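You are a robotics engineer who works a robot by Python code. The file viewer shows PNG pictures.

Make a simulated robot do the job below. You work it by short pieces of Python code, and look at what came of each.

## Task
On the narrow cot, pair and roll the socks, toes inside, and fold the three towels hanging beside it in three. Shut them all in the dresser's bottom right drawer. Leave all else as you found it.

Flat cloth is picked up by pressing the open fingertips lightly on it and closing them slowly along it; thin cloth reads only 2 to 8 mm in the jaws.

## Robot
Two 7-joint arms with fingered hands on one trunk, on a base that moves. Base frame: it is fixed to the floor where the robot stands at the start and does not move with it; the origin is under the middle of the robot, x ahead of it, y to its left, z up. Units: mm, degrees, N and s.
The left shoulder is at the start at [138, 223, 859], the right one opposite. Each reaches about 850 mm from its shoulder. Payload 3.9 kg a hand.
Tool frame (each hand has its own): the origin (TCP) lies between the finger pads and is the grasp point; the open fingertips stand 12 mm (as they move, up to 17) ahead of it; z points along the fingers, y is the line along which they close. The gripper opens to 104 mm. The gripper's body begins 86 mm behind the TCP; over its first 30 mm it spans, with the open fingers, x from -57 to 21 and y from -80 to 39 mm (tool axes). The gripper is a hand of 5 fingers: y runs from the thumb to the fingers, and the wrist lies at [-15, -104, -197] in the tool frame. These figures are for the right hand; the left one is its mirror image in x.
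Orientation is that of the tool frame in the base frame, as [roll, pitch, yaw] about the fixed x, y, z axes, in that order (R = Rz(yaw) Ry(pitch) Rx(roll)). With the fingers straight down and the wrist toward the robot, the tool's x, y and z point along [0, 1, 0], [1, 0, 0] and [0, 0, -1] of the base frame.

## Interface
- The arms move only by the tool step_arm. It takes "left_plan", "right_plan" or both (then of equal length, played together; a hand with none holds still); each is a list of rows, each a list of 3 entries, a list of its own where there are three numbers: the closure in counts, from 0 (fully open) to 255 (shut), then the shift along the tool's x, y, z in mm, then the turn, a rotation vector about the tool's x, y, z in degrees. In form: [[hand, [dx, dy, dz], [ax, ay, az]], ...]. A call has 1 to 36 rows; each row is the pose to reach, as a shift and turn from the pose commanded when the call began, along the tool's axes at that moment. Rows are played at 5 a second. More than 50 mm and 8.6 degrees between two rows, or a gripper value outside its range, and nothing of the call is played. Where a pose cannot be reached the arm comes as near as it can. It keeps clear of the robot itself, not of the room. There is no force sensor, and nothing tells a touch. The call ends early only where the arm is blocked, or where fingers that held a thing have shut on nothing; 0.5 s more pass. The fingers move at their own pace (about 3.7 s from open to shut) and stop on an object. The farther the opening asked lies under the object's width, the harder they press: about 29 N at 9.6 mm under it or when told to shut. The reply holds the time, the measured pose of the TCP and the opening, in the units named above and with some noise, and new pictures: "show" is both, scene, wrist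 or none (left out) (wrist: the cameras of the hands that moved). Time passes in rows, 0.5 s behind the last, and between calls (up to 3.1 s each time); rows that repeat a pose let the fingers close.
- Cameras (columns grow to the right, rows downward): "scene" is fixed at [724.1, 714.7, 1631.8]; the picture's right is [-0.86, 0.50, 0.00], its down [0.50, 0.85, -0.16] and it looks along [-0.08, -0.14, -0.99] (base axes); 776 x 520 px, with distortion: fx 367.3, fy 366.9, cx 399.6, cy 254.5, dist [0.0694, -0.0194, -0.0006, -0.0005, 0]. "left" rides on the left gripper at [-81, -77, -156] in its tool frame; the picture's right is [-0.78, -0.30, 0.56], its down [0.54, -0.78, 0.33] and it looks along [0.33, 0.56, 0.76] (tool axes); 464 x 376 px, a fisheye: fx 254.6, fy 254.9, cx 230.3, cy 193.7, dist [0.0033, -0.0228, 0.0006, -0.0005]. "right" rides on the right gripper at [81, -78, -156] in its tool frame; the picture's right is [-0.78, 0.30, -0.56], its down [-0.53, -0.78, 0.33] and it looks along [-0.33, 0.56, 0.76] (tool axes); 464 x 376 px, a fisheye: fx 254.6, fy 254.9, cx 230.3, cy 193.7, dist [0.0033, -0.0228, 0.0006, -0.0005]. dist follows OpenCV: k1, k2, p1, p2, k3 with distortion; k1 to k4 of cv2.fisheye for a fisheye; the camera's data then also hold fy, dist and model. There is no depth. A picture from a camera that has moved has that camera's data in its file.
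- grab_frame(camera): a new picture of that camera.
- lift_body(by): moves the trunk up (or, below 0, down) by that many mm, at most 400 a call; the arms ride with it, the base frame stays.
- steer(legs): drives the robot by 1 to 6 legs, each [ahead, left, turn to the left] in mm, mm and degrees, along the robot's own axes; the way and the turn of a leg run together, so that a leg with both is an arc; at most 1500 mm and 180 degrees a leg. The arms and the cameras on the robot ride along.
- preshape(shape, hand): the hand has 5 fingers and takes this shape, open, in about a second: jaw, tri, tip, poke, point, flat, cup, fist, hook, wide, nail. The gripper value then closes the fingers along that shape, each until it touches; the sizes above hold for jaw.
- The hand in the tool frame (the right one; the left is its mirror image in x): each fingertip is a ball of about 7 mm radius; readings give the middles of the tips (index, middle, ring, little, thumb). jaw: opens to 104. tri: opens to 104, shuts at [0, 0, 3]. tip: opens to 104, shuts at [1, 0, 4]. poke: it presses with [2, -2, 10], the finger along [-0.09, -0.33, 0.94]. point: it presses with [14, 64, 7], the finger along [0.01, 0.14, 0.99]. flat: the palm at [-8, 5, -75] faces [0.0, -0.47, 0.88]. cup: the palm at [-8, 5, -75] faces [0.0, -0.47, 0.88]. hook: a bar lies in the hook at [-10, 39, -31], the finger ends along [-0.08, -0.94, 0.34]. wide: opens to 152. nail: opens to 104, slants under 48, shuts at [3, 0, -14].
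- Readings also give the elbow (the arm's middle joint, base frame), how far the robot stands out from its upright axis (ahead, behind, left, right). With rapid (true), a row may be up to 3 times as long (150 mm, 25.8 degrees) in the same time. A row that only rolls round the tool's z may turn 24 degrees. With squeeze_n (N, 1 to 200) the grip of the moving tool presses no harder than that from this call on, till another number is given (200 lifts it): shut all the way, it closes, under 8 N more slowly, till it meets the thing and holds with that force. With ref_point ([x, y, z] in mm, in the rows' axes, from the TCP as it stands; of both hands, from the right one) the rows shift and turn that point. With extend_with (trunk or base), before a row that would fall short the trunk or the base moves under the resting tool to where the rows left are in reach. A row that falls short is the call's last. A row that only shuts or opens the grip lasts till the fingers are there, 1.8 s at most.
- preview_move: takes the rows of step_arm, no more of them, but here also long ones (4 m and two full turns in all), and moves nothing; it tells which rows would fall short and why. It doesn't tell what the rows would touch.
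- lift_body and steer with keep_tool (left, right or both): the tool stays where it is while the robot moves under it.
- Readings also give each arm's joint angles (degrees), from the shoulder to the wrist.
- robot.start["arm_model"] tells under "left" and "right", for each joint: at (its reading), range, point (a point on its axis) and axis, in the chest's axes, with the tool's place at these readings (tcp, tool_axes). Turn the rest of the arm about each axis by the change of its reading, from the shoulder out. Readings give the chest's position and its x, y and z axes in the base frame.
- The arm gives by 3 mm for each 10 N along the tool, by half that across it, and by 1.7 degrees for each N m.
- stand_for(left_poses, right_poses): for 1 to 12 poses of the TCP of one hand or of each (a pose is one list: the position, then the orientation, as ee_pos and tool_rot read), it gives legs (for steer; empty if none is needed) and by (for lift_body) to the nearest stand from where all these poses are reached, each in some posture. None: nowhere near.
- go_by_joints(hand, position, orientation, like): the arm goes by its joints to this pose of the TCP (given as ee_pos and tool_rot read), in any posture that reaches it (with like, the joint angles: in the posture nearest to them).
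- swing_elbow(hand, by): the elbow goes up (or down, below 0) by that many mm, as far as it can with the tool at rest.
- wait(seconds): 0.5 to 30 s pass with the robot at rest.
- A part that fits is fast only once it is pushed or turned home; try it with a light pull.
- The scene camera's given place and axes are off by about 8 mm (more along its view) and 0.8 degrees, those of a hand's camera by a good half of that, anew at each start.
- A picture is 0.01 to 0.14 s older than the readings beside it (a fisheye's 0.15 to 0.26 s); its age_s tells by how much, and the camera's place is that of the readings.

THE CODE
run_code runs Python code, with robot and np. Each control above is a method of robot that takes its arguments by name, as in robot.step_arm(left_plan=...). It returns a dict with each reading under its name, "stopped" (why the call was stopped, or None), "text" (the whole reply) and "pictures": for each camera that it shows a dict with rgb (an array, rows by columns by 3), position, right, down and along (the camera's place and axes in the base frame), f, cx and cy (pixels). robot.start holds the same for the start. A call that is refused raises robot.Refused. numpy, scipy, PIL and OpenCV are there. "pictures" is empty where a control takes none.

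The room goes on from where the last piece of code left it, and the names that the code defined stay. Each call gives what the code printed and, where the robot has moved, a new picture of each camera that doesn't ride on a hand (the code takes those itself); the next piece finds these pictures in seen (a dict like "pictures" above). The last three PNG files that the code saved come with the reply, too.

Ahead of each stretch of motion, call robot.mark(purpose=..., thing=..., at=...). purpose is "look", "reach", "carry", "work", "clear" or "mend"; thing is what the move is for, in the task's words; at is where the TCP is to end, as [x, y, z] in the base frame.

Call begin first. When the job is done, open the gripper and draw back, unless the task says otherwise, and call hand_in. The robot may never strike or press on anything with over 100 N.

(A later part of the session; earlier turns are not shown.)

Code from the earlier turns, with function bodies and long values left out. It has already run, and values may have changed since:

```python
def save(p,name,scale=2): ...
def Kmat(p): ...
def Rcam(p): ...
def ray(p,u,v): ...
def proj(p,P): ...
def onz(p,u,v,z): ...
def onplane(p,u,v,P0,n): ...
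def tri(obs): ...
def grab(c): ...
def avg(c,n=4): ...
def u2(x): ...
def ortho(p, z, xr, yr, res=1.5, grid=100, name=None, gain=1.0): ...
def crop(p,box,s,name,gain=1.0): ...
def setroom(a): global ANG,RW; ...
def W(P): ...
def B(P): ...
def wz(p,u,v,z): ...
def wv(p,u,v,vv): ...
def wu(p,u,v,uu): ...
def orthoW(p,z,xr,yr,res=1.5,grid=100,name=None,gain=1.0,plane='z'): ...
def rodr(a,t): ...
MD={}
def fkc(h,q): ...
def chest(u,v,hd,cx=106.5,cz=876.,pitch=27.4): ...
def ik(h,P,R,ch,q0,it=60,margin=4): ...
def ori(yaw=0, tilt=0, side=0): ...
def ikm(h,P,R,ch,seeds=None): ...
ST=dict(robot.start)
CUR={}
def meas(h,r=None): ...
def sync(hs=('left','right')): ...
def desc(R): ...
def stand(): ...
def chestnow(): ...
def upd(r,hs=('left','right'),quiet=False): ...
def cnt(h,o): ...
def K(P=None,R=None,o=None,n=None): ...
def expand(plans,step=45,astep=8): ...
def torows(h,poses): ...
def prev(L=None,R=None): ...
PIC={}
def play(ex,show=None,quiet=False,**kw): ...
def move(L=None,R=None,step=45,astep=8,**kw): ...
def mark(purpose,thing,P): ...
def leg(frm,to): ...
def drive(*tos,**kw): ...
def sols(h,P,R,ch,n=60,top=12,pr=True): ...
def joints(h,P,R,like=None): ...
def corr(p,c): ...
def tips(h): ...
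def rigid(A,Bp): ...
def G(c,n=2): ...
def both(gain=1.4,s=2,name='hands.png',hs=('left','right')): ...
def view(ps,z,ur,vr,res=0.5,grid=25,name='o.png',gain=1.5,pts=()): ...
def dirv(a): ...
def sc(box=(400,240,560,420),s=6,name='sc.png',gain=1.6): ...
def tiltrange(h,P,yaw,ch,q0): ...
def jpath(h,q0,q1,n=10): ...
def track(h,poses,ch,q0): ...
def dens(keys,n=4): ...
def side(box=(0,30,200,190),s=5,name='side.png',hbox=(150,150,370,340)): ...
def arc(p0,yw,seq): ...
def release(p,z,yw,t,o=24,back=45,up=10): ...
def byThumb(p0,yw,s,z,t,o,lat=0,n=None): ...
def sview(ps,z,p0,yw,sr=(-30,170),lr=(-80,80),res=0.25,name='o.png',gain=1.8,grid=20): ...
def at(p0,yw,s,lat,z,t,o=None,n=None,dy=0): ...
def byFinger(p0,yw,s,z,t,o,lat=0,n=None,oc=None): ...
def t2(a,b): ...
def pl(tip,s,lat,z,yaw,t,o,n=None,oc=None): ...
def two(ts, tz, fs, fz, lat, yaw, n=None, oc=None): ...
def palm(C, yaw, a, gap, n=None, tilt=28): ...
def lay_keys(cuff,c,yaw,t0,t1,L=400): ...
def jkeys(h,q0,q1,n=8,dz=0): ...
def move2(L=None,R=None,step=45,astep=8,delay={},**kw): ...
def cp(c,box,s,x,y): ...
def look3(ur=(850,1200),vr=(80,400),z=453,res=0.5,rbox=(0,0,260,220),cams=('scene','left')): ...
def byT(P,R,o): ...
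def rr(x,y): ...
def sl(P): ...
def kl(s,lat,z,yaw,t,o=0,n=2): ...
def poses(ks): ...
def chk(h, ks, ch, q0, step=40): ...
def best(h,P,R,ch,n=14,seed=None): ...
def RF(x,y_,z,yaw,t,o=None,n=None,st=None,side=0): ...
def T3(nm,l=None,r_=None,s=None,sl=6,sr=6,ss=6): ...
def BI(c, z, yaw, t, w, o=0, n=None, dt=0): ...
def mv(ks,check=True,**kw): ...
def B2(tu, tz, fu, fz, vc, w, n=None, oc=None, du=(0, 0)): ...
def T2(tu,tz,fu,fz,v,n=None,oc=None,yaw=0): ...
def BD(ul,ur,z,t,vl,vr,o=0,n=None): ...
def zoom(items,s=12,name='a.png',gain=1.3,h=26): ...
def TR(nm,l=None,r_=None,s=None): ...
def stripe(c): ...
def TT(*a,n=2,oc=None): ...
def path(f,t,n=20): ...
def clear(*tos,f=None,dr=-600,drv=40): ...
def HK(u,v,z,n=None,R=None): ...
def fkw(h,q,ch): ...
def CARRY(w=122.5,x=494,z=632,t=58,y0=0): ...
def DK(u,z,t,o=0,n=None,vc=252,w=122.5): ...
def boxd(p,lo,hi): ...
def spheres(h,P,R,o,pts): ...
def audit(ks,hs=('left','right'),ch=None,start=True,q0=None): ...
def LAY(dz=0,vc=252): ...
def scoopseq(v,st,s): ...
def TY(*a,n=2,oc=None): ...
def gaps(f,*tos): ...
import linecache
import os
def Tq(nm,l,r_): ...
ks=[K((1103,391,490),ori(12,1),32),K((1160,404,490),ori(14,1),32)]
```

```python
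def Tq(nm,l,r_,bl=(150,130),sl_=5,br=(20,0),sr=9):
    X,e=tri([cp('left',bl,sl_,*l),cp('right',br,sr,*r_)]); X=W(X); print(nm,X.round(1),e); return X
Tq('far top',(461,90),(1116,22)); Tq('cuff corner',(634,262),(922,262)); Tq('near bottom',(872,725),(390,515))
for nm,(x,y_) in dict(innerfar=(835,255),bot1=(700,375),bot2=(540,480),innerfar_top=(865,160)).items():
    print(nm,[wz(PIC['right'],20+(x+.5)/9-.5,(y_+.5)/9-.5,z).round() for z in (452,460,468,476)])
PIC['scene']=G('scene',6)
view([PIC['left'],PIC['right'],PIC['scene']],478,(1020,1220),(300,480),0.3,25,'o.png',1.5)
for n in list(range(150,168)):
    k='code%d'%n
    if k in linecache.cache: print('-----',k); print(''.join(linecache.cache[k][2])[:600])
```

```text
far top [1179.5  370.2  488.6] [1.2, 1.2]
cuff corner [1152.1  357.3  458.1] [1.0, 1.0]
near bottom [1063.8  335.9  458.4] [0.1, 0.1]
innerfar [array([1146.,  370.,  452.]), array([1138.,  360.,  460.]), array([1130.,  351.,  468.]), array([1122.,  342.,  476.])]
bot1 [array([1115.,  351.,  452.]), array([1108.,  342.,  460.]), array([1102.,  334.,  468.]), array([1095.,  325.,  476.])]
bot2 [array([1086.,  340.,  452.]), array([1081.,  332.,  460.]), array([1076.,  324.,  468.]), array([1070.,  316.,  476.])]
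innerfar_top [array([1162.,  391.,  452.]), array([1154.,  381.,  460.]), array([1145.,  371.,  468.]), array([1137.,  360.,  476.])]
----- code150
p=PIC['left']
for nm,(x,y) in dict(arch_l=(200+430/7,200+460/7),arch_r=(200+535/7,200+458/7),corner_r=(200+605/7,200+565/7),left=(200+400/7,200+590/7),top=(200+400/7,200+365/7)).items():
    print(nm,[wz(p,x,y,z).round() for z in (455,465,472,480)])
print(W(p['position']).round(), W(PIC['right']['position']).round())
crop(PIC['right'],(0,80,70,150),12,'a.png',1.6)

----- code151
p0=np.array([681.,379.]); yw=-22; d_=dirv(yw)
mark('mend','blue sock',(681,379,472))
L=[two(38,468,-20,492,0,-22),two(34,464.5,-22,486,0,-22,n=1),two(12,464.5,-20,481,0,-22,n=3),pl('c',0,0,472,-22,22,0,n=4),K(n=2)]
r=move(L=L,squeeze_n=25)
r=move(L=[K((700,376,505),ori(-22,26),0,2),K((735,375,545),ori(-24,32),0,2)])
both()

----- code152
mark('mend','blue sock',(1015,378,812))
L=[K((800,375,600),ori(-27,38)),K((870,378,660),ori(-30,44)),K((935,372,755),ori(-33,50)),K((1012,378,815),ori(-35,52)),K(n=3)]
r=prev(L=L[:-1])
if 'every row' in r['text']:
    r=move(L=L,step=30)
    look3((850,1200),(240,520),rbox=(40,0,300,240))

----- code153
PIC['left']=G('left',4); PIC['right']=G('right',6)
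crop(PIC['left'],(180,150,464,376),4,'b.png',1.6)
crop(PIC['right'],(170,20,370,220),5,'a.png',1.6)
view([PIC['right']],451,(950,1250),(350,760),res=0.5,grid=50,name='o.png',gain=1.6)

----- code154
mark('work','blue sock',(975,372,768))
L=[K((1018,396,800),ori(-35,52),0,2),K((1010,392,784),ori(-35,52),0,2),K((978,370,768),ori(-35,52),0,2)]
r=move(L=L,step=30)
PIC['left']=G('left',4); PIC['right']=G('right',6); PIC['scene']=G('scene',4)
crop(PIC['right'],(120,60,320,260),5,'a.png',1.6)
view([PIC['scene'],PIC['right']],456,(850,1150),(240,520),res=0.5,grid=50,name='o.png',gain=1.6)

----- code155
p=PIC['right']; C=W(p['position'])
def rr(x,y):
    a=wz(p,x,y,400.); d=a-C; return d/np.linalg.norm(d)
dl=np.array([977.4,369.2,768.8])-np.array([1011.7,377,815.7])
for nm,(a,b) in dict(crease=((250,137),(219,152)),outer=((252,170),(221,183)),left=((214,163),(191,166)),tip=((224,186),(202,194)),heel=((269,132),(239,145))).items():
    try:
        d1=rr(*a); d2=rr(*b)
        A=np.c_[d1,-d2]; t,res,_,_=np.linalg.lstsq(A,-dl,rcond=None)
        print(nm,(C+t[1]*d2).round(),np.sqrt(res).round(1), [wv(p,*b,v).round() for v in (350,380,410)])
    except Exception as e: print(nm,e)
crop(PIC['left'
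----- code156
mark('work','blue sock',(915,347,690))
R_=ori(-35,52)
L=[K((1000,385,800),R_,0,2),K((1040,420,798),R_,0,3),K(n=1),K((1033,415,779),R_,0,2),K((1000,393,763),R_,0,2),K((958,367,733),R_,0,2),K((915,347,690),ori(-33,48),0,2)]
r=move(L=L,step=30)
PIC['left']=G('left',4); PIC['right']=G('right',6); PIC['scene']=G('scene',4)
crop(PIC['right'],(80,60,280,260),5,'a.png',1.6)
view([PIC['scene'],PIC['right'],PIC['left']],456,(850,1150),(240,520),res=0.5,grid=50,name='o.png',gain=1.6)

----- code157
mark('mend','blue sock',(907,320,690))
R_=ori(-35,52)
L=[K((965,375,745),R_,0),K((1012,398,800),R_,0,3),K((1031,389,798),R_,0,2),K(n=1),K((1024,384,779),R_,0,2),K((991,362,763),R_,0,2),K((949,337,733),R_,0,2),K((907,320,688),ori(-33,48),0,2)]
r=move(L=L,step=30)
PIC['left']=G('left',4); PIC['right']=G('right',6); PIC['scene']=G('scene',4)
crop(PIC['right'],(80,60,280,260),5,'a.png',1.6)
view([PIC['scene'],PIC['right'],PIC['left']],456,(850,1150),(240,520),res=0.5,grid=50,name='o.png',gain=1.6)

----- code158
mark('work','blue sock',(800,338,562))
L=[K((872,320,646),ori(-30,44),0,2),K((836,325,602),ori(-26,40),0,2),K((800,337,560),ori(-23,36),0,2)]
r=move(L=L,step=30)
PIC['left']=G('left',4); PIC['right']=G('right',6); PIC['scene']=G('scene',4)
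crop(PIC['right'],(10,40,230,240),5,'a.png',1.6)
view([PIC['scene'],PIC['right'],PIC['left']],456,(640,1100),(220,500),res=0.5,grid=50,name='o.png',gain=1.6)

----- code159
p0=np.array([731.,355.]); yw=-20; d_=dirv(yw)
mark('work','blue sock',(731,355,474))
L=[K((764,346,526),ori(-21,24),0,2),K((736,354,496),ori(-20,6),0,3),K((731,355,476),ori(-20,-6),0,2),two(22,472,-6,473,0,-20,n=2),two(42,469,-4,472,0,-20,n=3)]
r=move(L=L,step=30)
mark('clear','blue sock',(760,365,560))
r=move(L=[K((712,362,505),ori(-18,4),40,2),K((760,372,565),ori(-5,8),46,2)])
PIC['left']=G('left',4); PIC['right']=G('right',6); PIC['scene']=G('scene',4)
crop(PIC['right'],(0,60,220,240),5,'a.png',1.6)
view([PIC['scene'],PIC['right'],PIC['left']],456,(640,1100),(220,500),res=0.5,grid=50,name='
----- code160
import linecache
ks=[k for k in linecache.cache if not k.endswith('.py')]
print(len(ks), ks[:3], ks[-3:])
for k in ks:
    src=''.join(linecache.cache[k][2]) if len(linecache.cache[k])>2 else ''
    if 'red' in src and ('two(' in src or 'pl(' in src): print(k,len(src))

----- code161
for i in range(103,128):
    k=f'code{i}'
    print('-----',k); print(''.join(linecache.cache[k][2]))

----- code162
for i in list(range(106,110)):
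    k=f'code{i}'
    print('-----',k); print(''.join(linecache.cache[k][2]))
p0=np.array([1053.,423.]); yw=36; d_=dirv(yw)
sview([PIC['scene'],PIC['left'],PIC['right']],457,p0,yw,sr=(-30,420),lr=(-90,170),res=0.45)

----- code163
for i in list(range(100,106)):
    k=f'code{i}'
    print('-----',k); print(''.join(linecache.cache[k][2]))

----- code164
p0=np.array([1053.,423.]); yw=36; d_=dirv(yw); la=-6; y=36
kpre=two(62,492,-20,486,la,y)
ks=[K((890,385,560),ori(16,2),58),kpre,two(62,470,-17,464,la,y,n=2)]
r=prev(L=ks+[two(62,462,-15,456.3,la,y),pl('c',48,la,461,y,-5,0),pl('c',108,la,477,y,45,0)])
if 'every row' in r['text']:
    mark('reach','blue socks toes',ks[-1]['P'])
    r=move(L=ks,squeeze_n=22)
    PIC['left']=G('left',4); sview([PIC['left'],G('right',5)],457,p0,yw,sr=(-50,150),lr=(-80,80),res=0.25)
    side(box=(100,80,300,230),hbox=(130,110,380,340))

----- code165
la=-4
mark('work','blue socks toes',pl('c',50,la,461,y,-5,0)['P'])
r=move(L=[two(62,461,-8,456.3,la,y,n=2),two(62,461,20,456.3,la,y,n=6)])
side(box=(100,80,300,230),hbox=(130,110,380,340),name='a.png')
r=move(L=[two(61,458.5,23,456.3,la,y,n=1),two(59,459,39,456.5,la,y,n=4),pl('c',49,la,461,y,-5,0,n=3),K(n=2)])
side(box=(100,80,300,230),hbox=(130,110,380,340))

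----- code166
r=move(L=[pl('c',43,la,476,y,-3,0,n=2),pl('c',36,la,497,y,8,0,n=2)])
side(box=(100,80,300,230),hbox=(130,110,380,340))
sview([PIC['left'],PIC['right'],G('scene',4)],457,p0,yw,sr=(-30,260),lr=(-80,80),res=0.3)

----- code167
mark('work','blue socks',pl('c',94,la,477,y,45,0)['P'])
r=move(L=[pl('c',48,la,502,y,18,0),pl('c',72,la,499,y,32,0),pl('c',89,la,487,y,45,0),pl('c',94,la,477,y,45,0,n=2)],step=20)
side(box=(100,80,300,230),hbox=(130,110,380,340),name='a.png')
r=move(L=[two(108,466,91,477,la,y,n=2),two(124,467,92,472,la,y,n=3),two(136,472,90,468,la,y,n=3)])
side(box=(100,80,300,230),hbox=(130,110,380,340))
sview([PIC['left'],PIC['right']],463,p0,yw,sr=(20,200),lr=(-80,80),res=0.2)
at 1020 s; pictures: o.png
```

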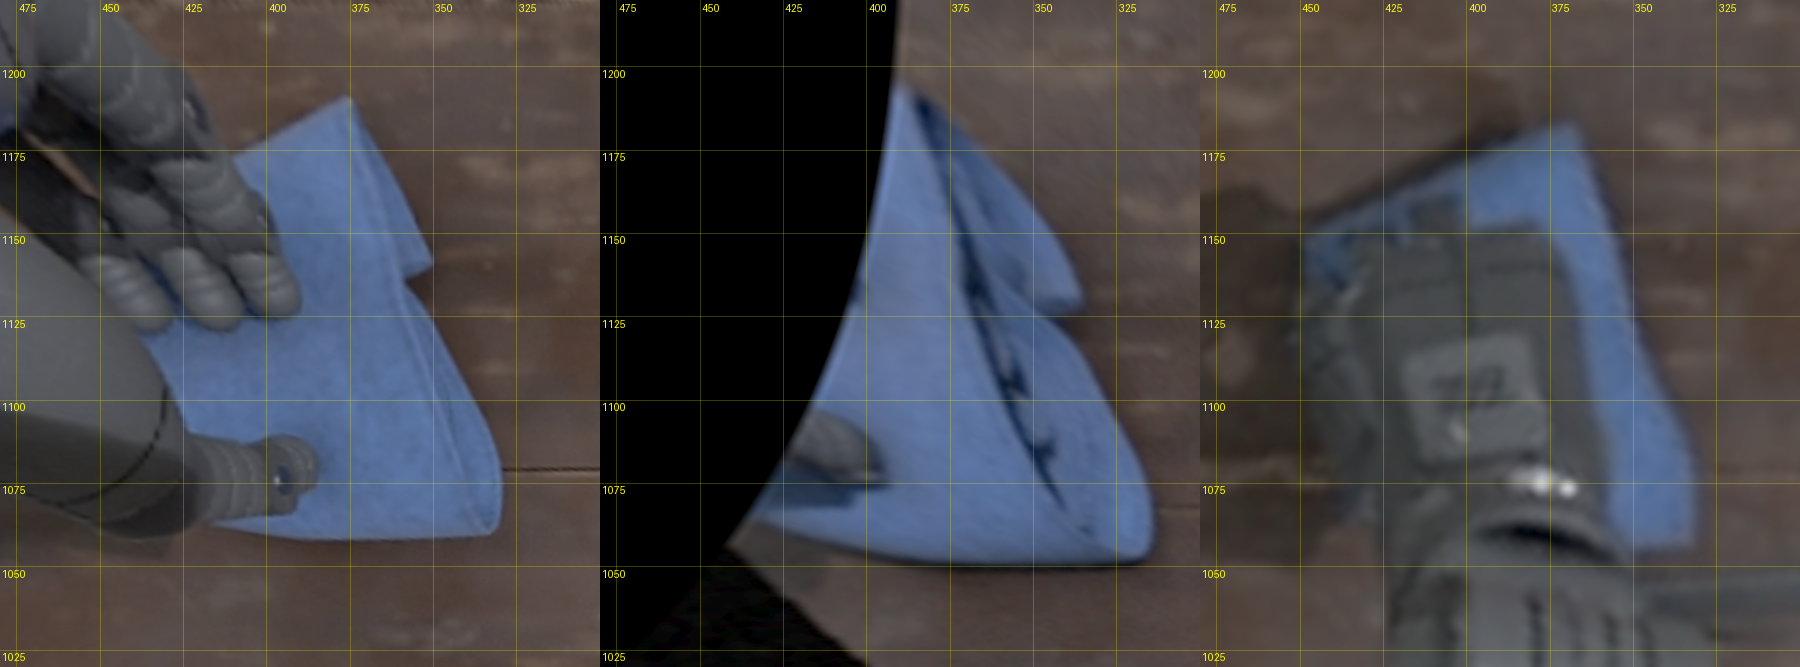

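```python
mark('carry','blue socks',(880,350,484))
r=move(L=[K((1103,391,483.5),ori(12,1),32,2)])
r=move(L=[K((1055,380,483.5),ori(12,1),32)],step=16)
PIC['right']=G('right',8); PIC['left']=G('left',6)
crop(PIC['right'],(0,0,150,100),9,'r.png',1.5)
crop(PIC['left'],(150,130,330,320),5,'l.png',1.3)
```

```text
t=1020.8 stand=[319.2  55.4   9.8] chestz=873.6
 left: P=[1102.5  391.5  484. ] err=[-0.5  0.5  0.5] yaw12 z[0.02, 0.01, -1.0] open=32.9 elbow=[691. 420. 716.] q=[89, 16, -56, 43, 36, -51, 29]
t=1022.4 stand=[319.2  55.4   9.8] chestz=873.7
 left: P=[1054.5  380.   483.9] err=[-0.5  0.   0.4] yaw12 z[0.02, 0.01, -1.0] open=33.0 elbow=[653. 463. 695.] q=[83, 25, -58, 65, 32, -58, 40]
at 1023 s; pictures: scene, r.png, l.png
```

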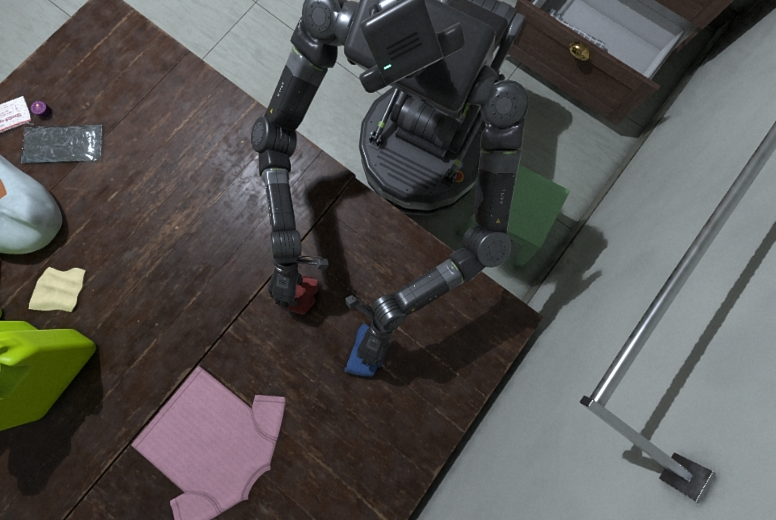

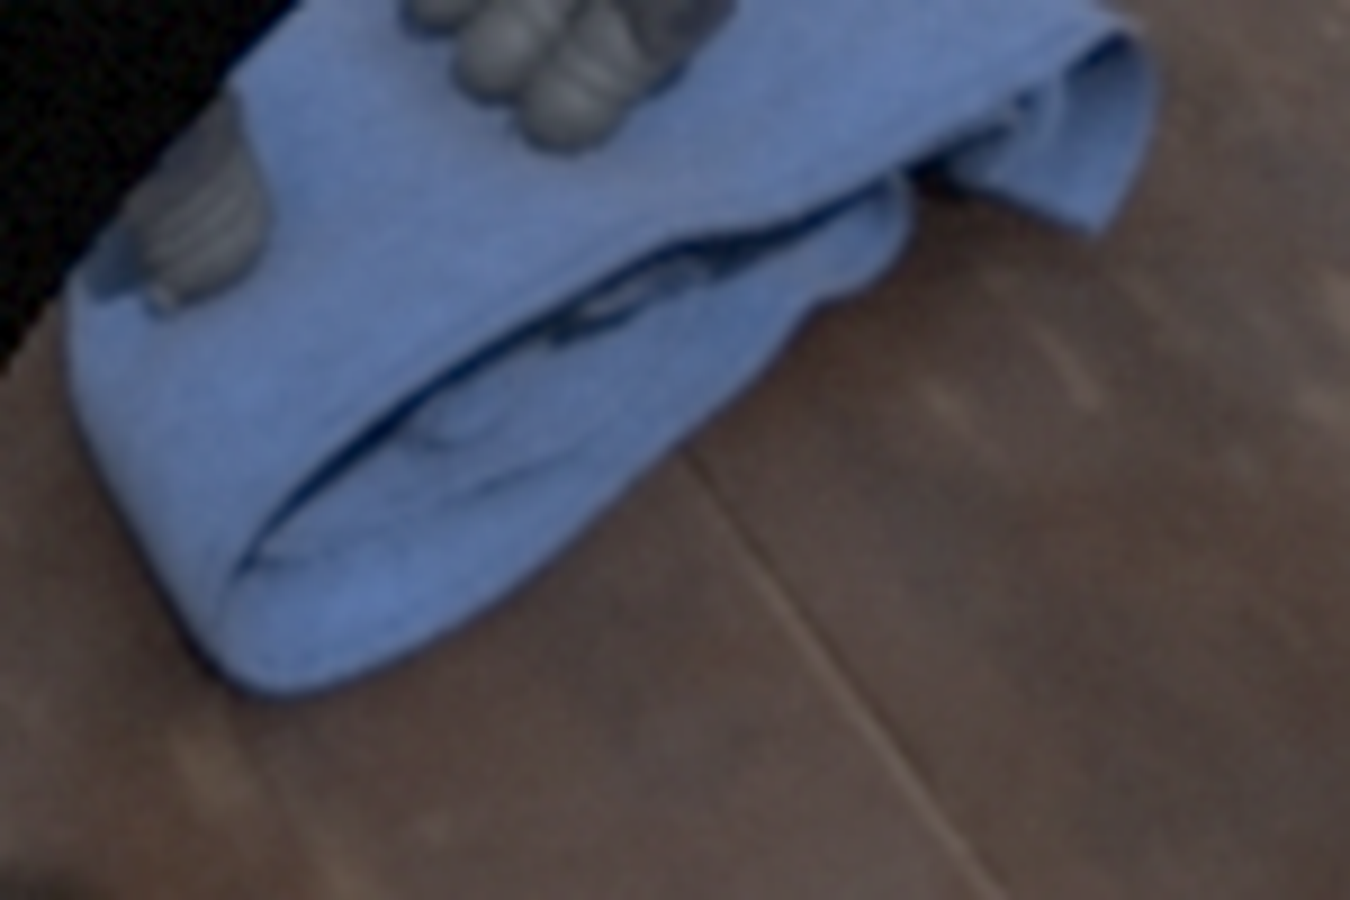

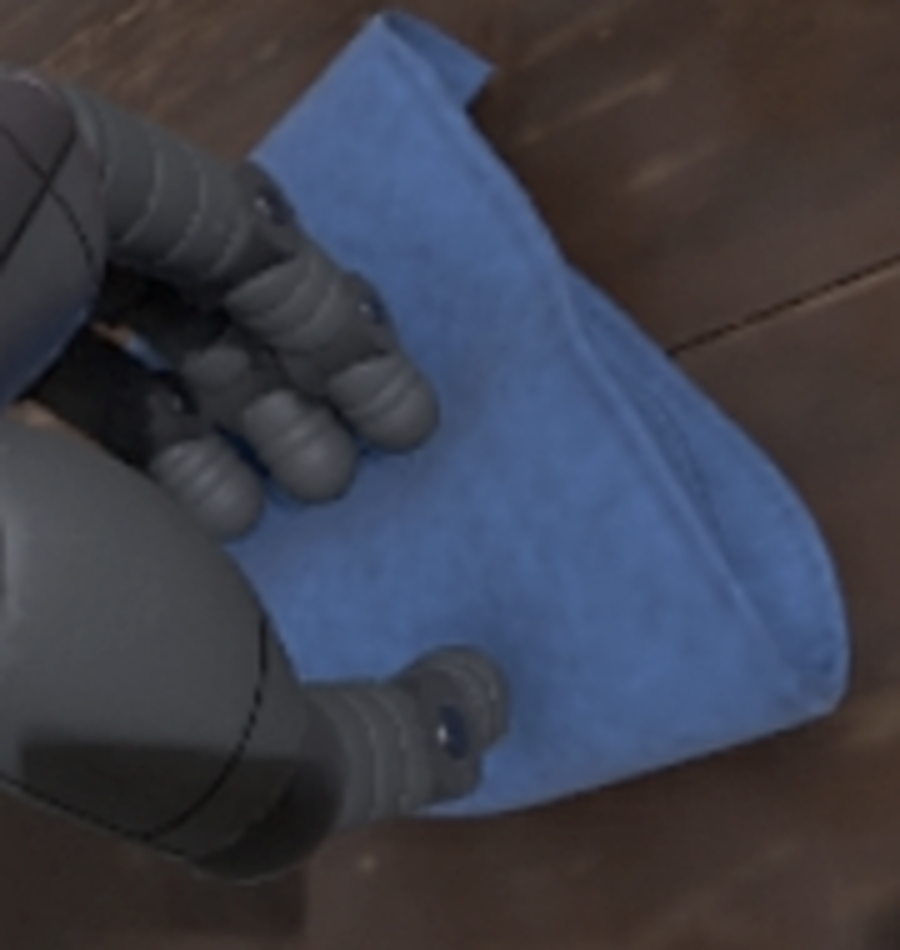

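```python
Tq('far top',(385,12),(1120,22),br=(0,0)); Tq('cuff corner',(495,68),(1100,236),br=(0,0)); Tq('near bottom',(845,700),(270,695),br=(0,0))
for nm,(x,y_) in dict(innerfar=(905,235),innerfar_top=(900,175),cuffedge=(950,185)).items():
    print(nm,[wz(PIC['right'],(x+.5)/9-.5,(y_+.5)/9-.5,z).round() for z in (452,460,468,476)])
PIC['scene']=G('scene',6)
view([PIC['left'],PIC['right'],PIC['scene']],475,(990,1190),(300,480),0.3,25,'o.png',1.5)
p0=np.array([1140.,385.]); yw=20; d_=dirv(yw); y=20
ks=[two(92,482,-20,457,0,y),two(100,481,30,457,0,y),two(150,481,92,457,0,y),two(200,481,150,457,0,y),two(200,482,180,457.5,0,y),pl('c',196,0,472,y,-42,0)]
for k in ks: print(k['P'].round(),round(k['o']),round(np.degrees(np.arcsin(k['R'][0,2]/np.cos(np.radians(y))))))
for st in [stand(),(340,52,2),(358,52,2),(365,52,0)]:
    ch=chest(*st); print(np.round(st),gaps(stand(),st)[0], [ (round(b[2]),round(-b[1])) for b in [best('left',k['P'],k['R'],ch,3,np.array(ST['left_joint angles'])) for k in ks]], [round(x) for x in (best('right',*CUR['right'],ch,3,np.array(ST['right_joint angles']))[1:3])])
```

```text
far top [1143.4  363.8  496.1] [1.3, 1.3]
cuff corner [1153.3  361.4  459.9] [0.7, 0.7]
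near bottom [1021.   325.6  459.8] [1.9, 1.9]
innerfar [array([1133.,  379.,  452.]), array([1125.,  369.,  460.]), array([1118.,  360.,  468.]), array([1111.,  350.,  476.])]
innerfar_top [array([1139.,  394.,  452.]), array([1131.,  383.,  460.]), array([1124.,  373.,  468.]), array([1116.,  363.,  476.])]
cuffedge [array([1145.,  389.,  452.]), array([1137.,  379.,  460.]), array([1129.,  369.,  468.]), array([1122.,  358.,  476.])]
[1107.  373.  473.] 101 -12
[1080.  363.  472.] 60 -18
[1028.  344.  472.] 49 -22
[977. 326. 472.] 41 -25
[964. 321. 472.] 18 -49
[956. 318. 472.] 0 -42
[319.  55.  10.] 296.0 [(16, 4), (11, 8), (0, 35), (0, 33), (9, 6), (0, 27)] [-41, 0]
[340  52   2] 296.0 [(0, 39), (0, 43), (0, 36), (0, 31), (0, 19), (0, 21)] [-30, 0]
[358  52   2] 296.0 [(0, 48), (0, 42), (0, 35), (0, 30), (0, 30), (0, 34)] [-28, 0]
[365  52   0] 296.0 [(0, 47), (0, 41), (0, 35), (0, 30), (0, 18), (0, 26)] [-26, 0]
at 1023 s; pictures: o.png
```

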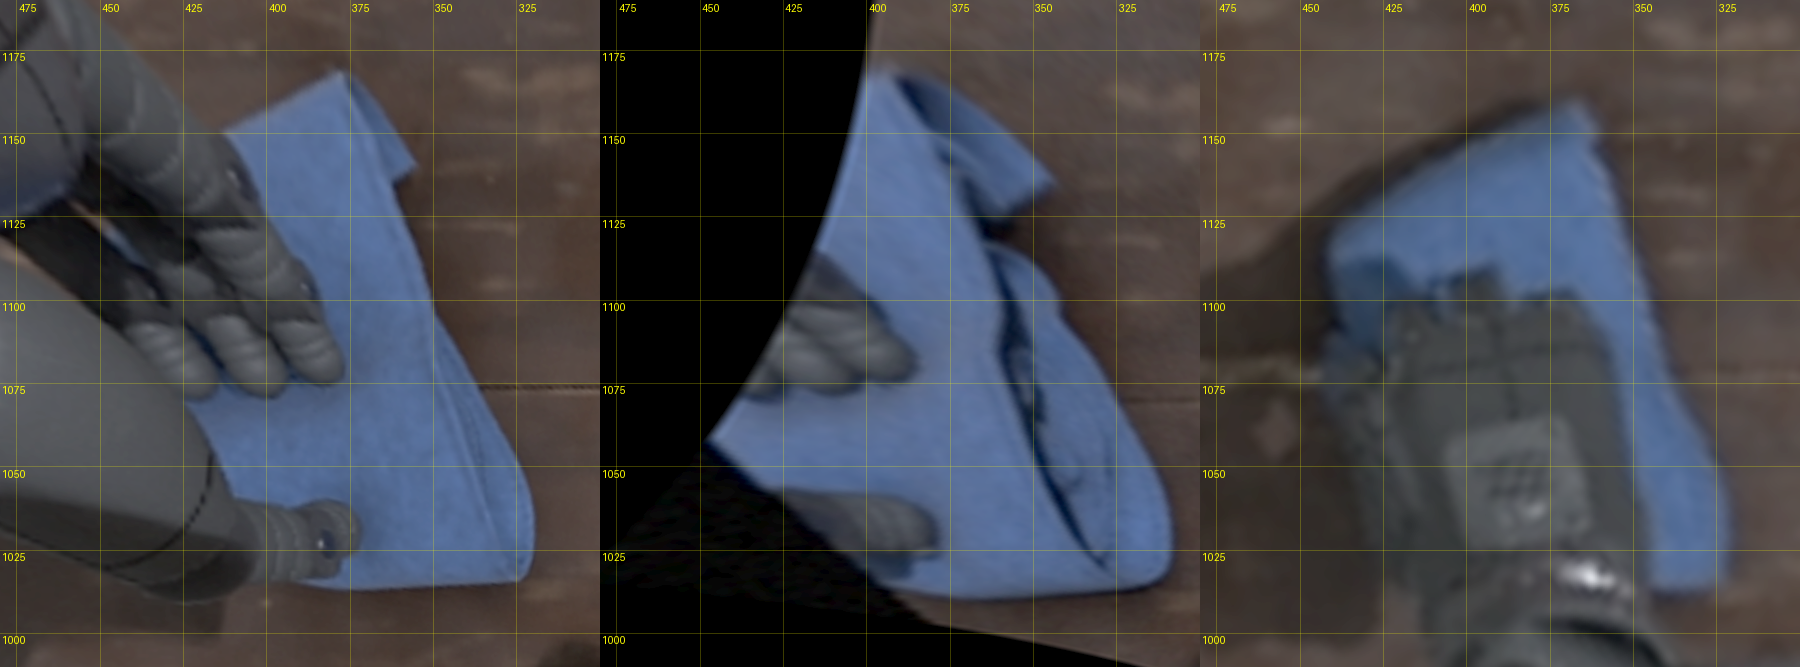

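```python
mark('mend','blue socks',(1110,383,474))
r=drive((350,52,2),keep_tool='both')
p0=np.array([1143.,391.]); yw=14; d_=dirv(yw); y=14
ks=[K(CUR['left'][0]+[8,2,26],ori(12,0),50,2),two(88,512,-18,508,0,y,n=3),two(92,496,-21,476,0,y,n=2),two(92,484,-21,457,0,y,n=2)]
r=prev(L=ks)
if 'every row' in r['text']:
    r=move(L=ks[:3])
    PIC['right']=G('right',8); PIC['left']=G('left',6)
    crop(PIC['right'],(0,0,170,110),8,'r.png',1.5)
    crop(PIC['left'],(130,110,350,340),4,'l.png',1.3)
```

```text
t=1024.7 stand=[352.6  50.5   1.8] chestz=873.7
 left: P=[1054.   380.9  484. ] err=[0. 0. 0.] yaw12 z[0.02, 0.0, -1.0] open=33.0 elbow=[666. 498. 695.] q=[74, 43, -54, 83, 33, -61, 47]
 right: P=[1067.5  106.8  484.6] err=[0. 0. 0.] yaw21 z[0.02, 0.0, -1.0] open=36.0 elbow=[ 764. -168.  662.] q=[79, 5, -57, 67, 24, -64, 33]
every row is in reach
left fingertips at the last pose, as now bent (base frame): [[905.0, 780.0, 465.0], [895.0, 794.0, 466.0], [887.0, 809.0, 469.0], [881.0, 822.0, 480.0], [865.0, 758.0, 476.0]]
t=1026.6 stand=[352.6  50.5   1.8] chestz=873.7
 left: P=[1109.2  382.8  490.2] err=[0.1 0.3 0.7] yaw14 z[-0.16, -0.04, -0.99] open=95.5 elbow=[736. 435. 717.] q=[87, 30, -53, 54, 43, -66, 30]
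at 1027 s; pictures: scene, r.png, l.png
```

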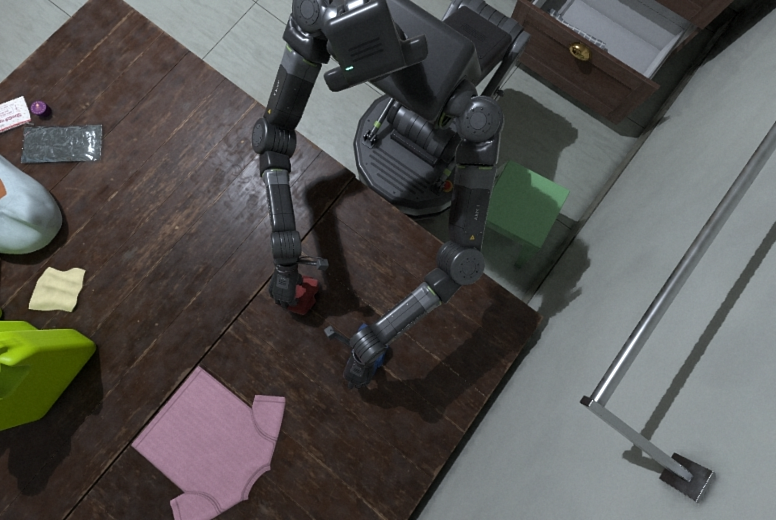

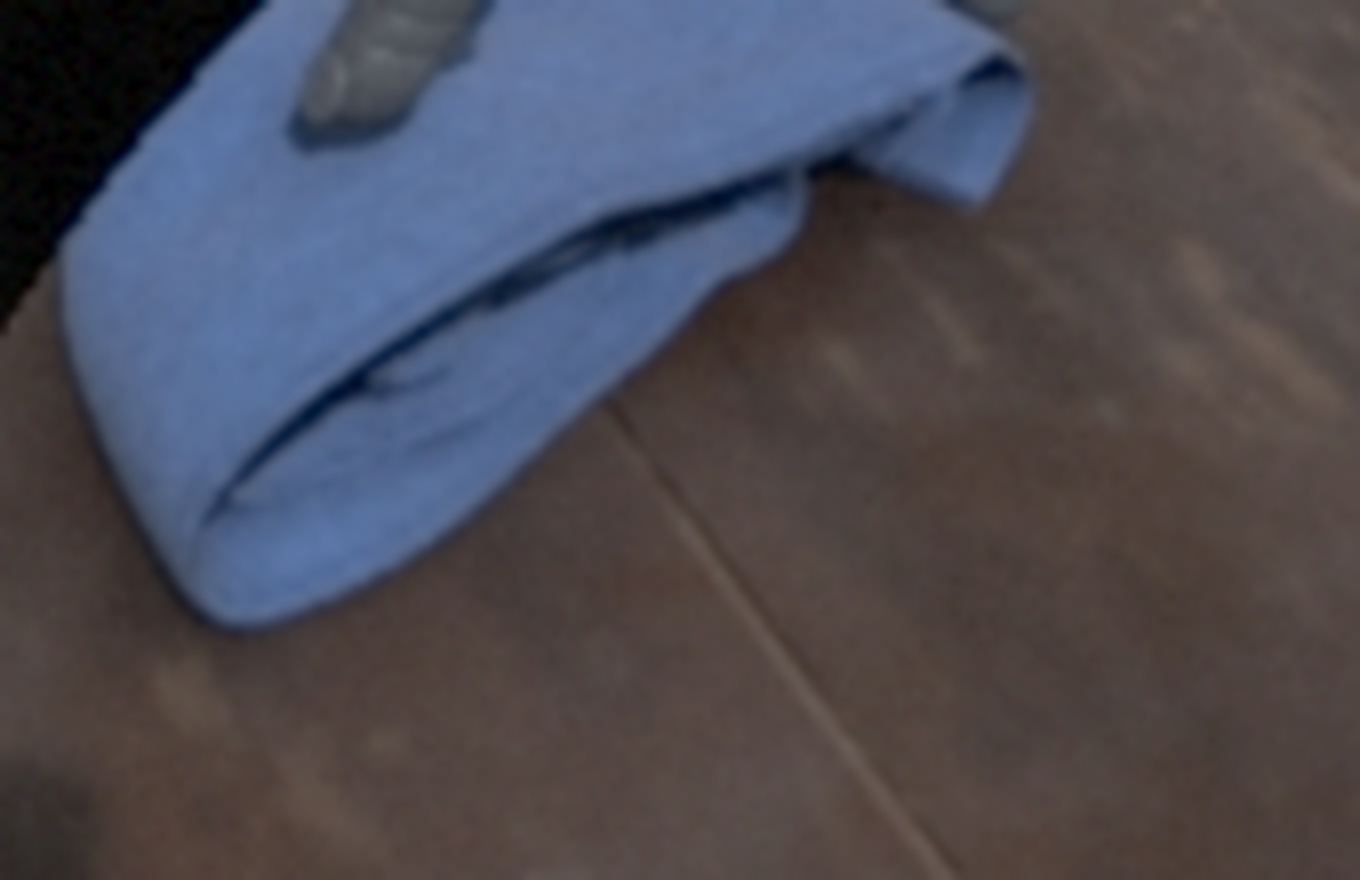

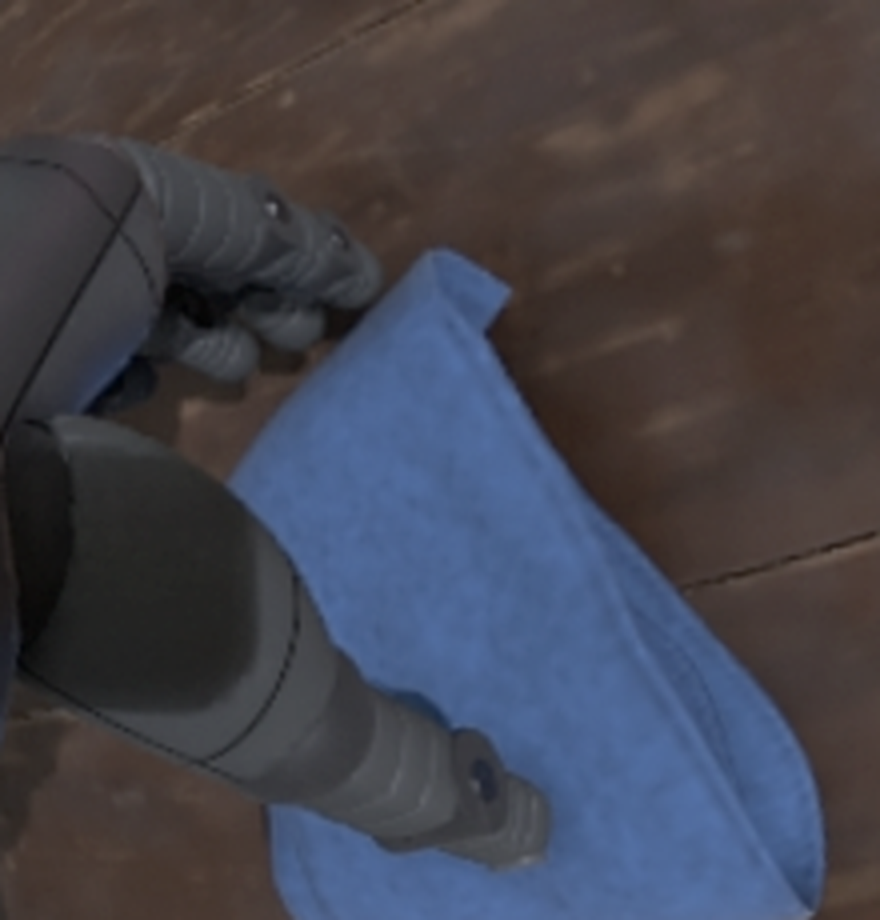

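```python
mark('mend','blue socks',two(92,483,30,456.7,0,y)['P'])
r=move(L=[two(92,485,-21,456.7,0,y,n=2),two(92,484,5,456.7,0,y,n=4),two(92,483,30,456.7,0,y,n=4)],squeeze_n=18)
PIC['right']=G('right',8); PIC['left']=G('left',6)
crop(PIC['right'],(0,0,170,110),8,'r.png',1.5)
crop(PIC['left'],(130,110,350,340),4,'l.png',1.3)
```

```text
t=1030.2 stand=[352.6  50.5   1.8] chestz=873.7
 left: P=[1085.7  377.7  473.7] err=[0.6 1.1 0.6] yaw14 z[-0.36, -0.09, -0.93] open=53.2 elbow=[755. 410. 726.] q=[90, 25, -52, 42, 49, -73, 22]
at 1030 s; pictures: scene, r.png, l.png
```

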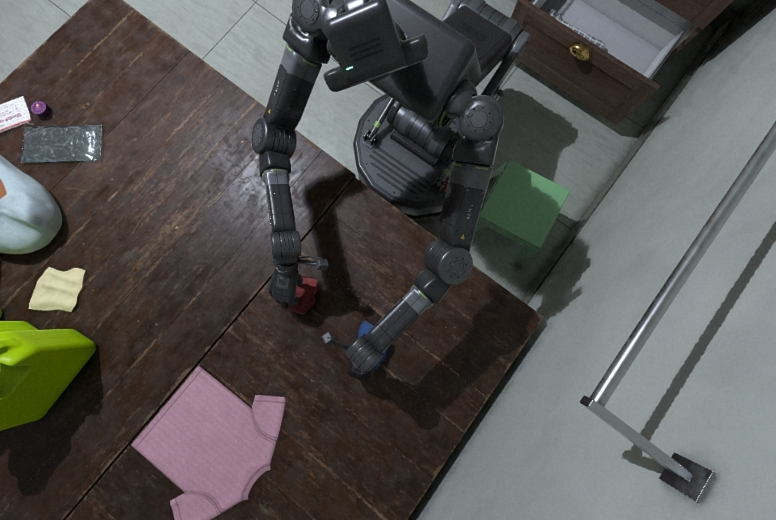

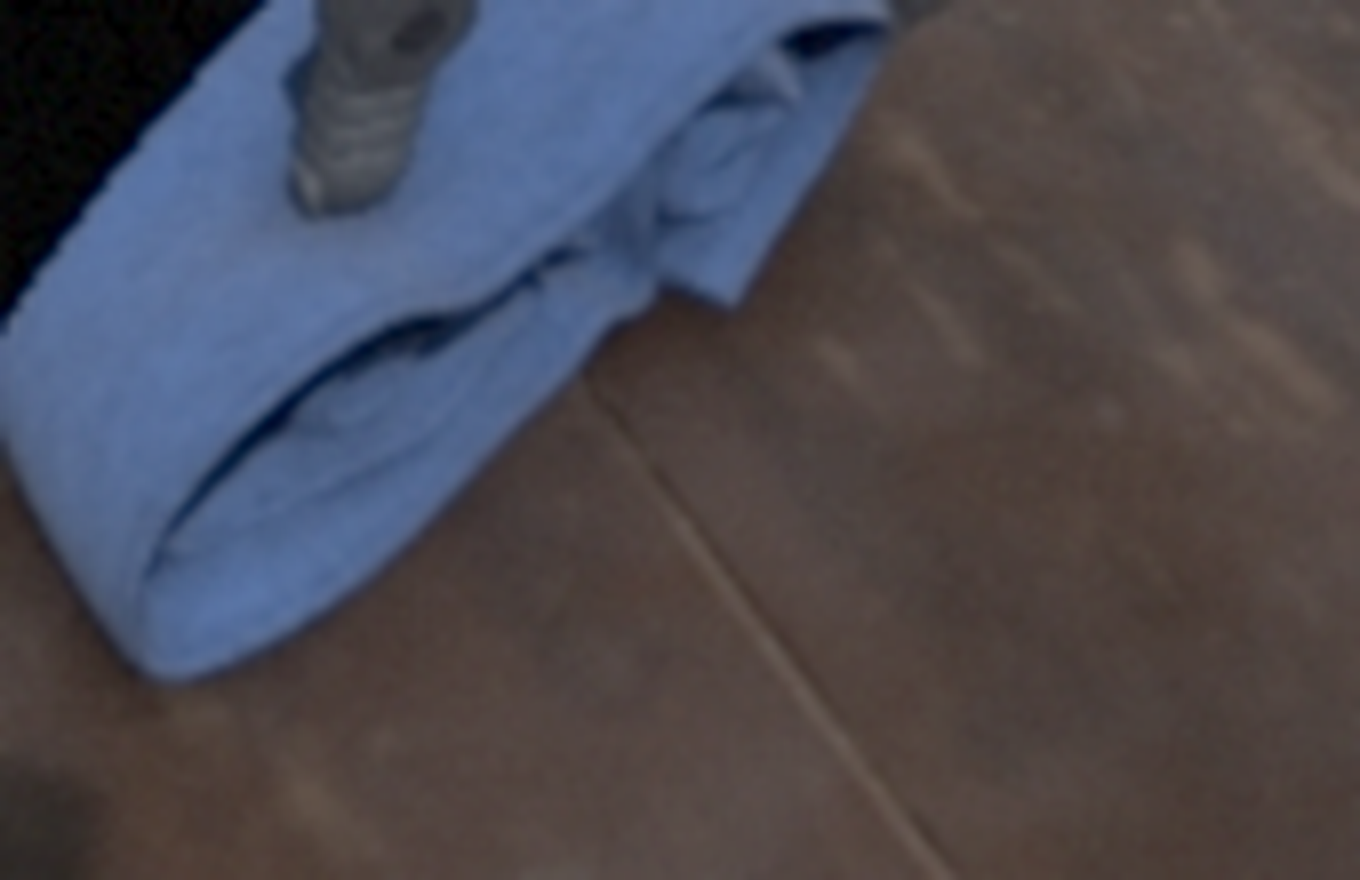

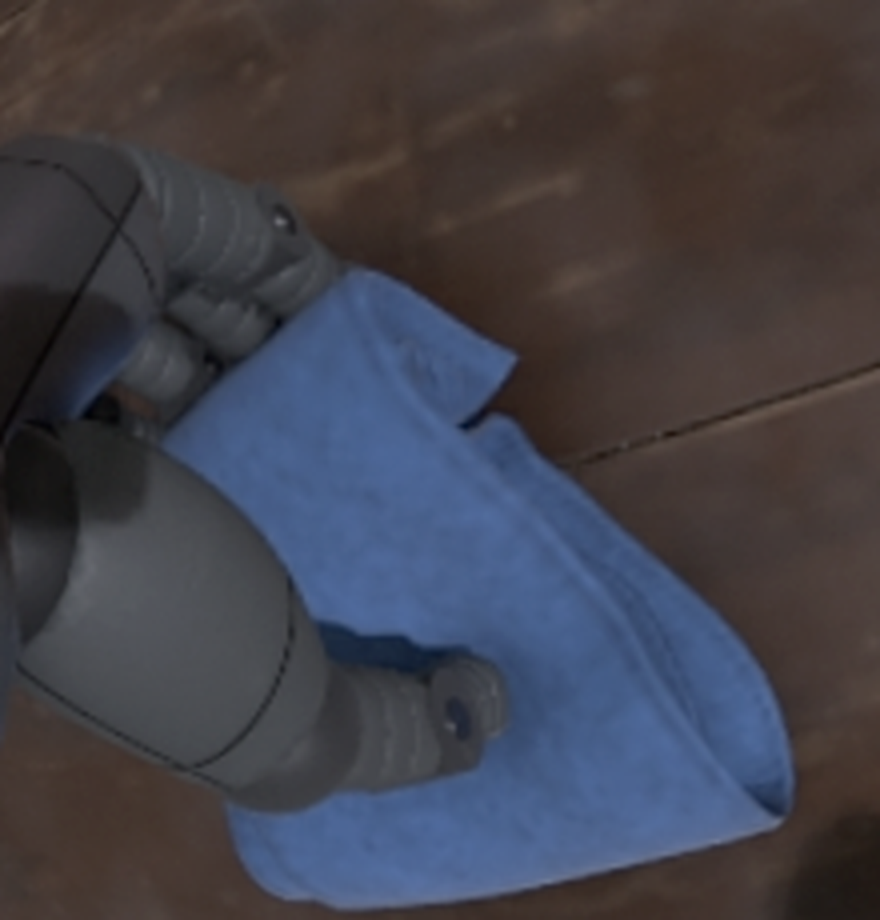

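```python
la=0
L=[two(92,479,30,456.7,0,y,n=1),two(202,479,140,456.7,0,y,n=7)]
R=[K(n=1),K((958,86,484),ori(17.5,1),36,7)]
r=prev(L=L,R=[K(*CUR['right']),R[1]])
if 'every row' in r['text']:
    mark('carry','sock rolls',L[-1]['P'])
    r=move(L=L,R=R)
    PIC['right']=G('right',8); PIC['left']=G('left',6)
    crop(PIC['right'],(0,0,170,110),8,'r.png',1.5)
    both(1.5)
```

```text
every row is in reach
left fingertips at the last pose, as now bent (base frame): [[803.0, 706.0, 457.0], [793.0, 720.0, 456.0], [784.0, 734.0, 460.0], [780.0, 750.0, 471.0], [747.0, 673.0, 480.0]]
right fingertips at the last pose, as now bent (base frame): [[869.0, 460.0, 481.0], [881.0, 447.0, 482.0], [887.0, 432.0, 485.0], [898.0, 420.0, 497.0], [838.0, 426.0, 482.0]]
t=1032.8 stand=[352.6  50.5   1.8] chestz=873.4
 left: P=[977.8 351.4 471.9] err=[-0.4  1.5  0.7] yaw14 z[-0.31, -0.08, -0.95] open=51.8 elbow=[668. 496. 693.] q=[74, 43, -53, 86, 47, -79, 45]
 right: P=[958.   86.1 484.6] err=[0.  0.1 0.6] yaw18 z[0.02, 0.01, -1.0] open=29.3 elbow=[ 718. -223.  617.] q=[68, 14, -59, 97, 15, -78, 46]
at 1033 s; pictures: scene, r.png, hands.png
```

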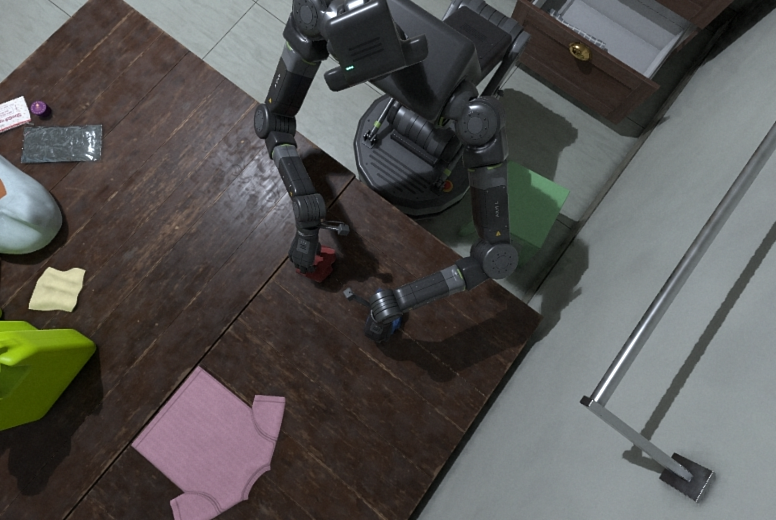

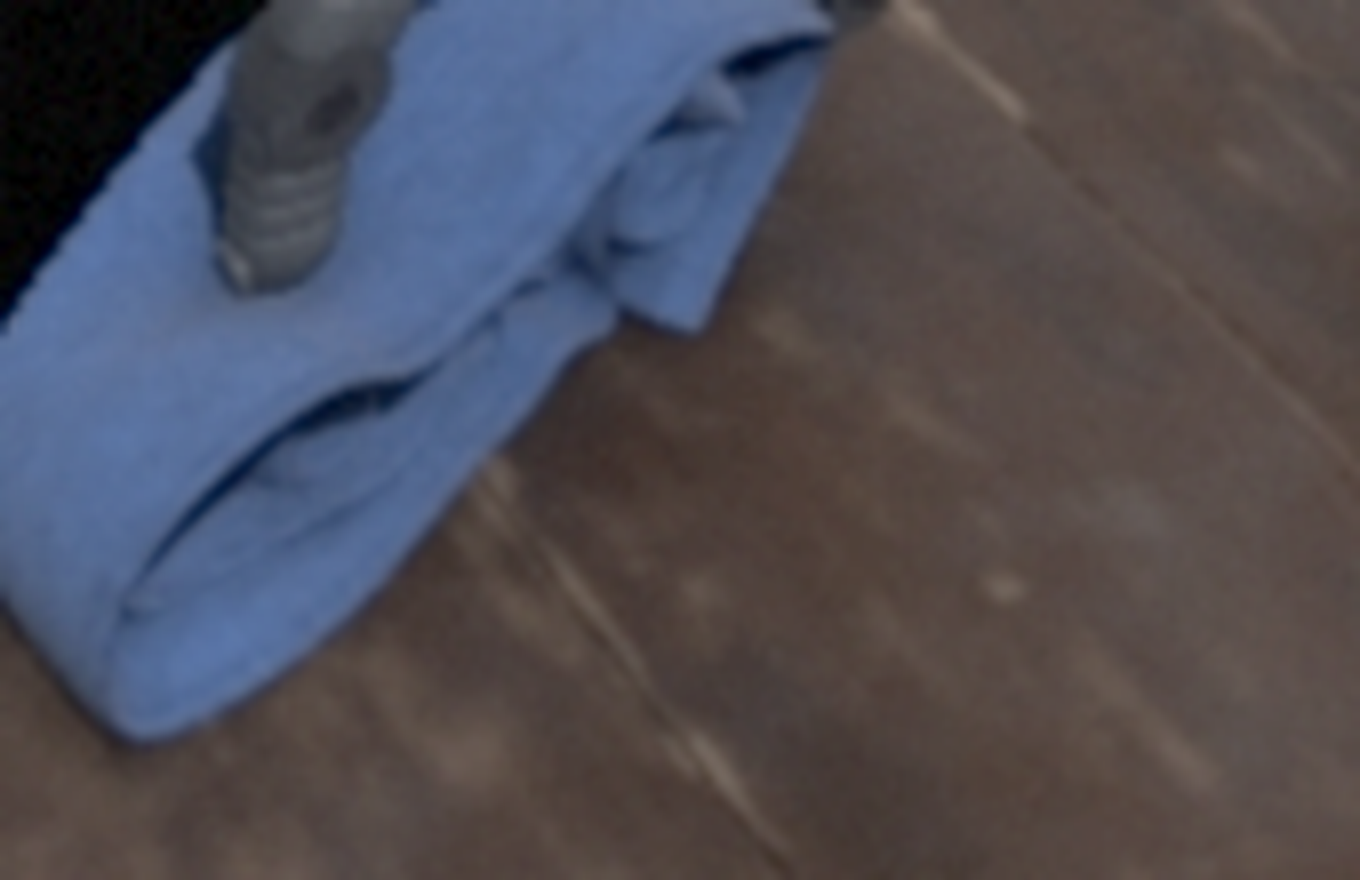

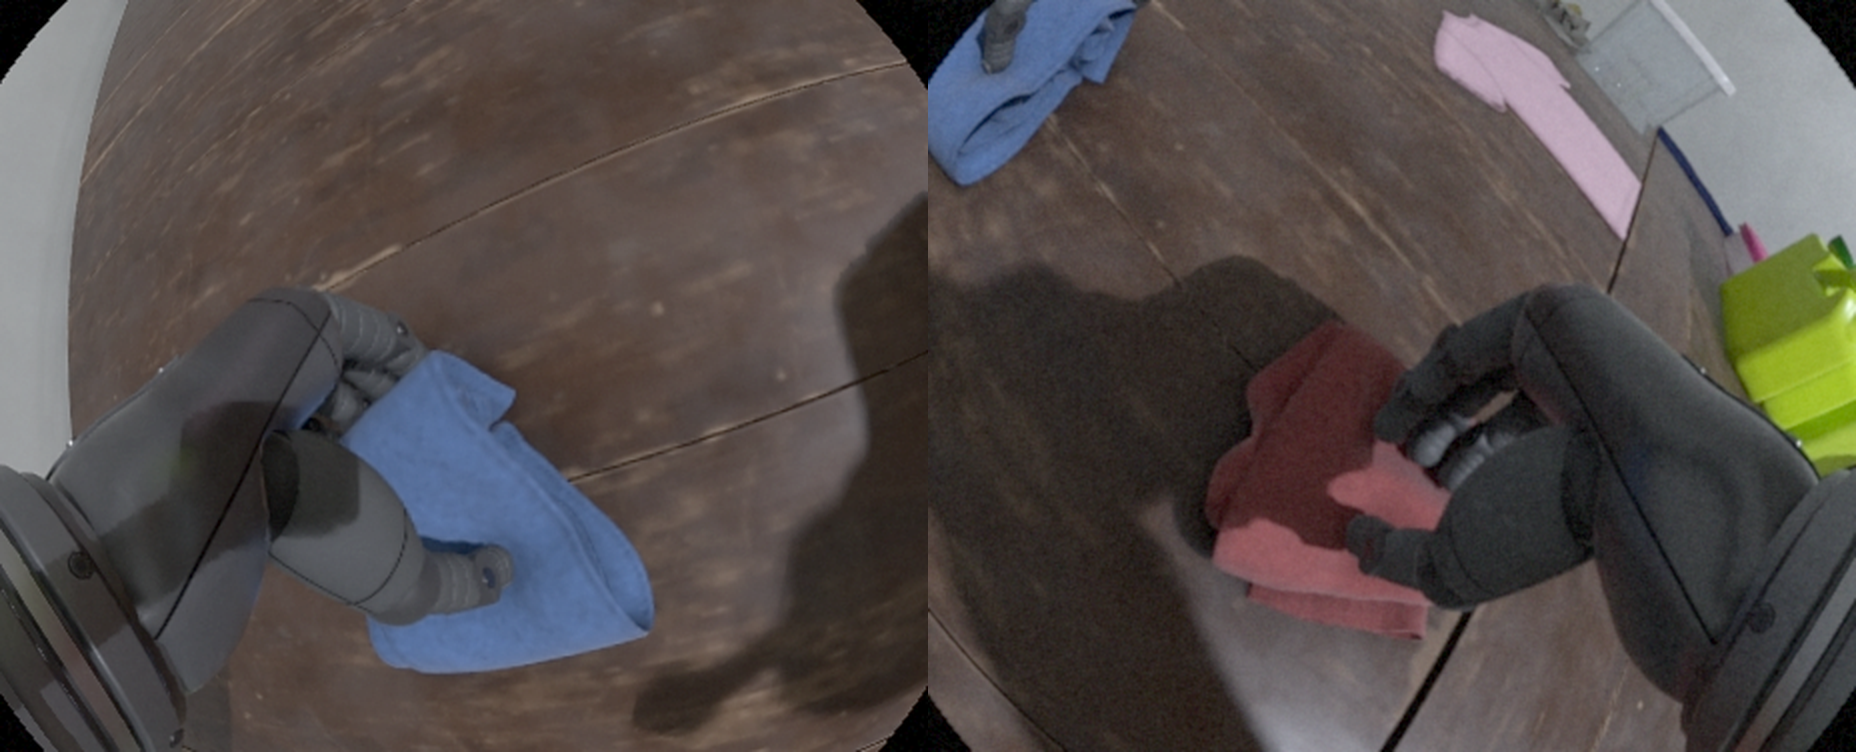

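```python
PIC['right']=G('right',12); PIC['left']=G('left',6); PIC['scene']=G('scene',6)
crop(PIC['left'],(150,160,350,350),5,'l.png',1.3)
crop(PIC['right'],(0,0,130,100),10,'r.png',1.2)
view([PIC['left'],PIC['right'],PIC['scene']],472,(870,1070),(270,450),0.3,25,'o.png',1.5)
print({h:MD[h]['rng'].round().tolist() for h in MD})
```

```text
{'left': [[-66.0, 170.0], [-23.0, 147.0], [-147.0, 147.0], [2.0, 144.0], [-164.0, 164.0], [-115.0, 115.0], [-172.0, 172.0]], 'right': [[-66.0, 170.0], [-23.0, 147.0], [-147.0, 147.0], [2.0, 144.0], [-164.0, 164.0], [-115.0, 115.0], [-172.0, 172.0]]}
at 1033 s; pictures: l.png, r.png, o.png
```

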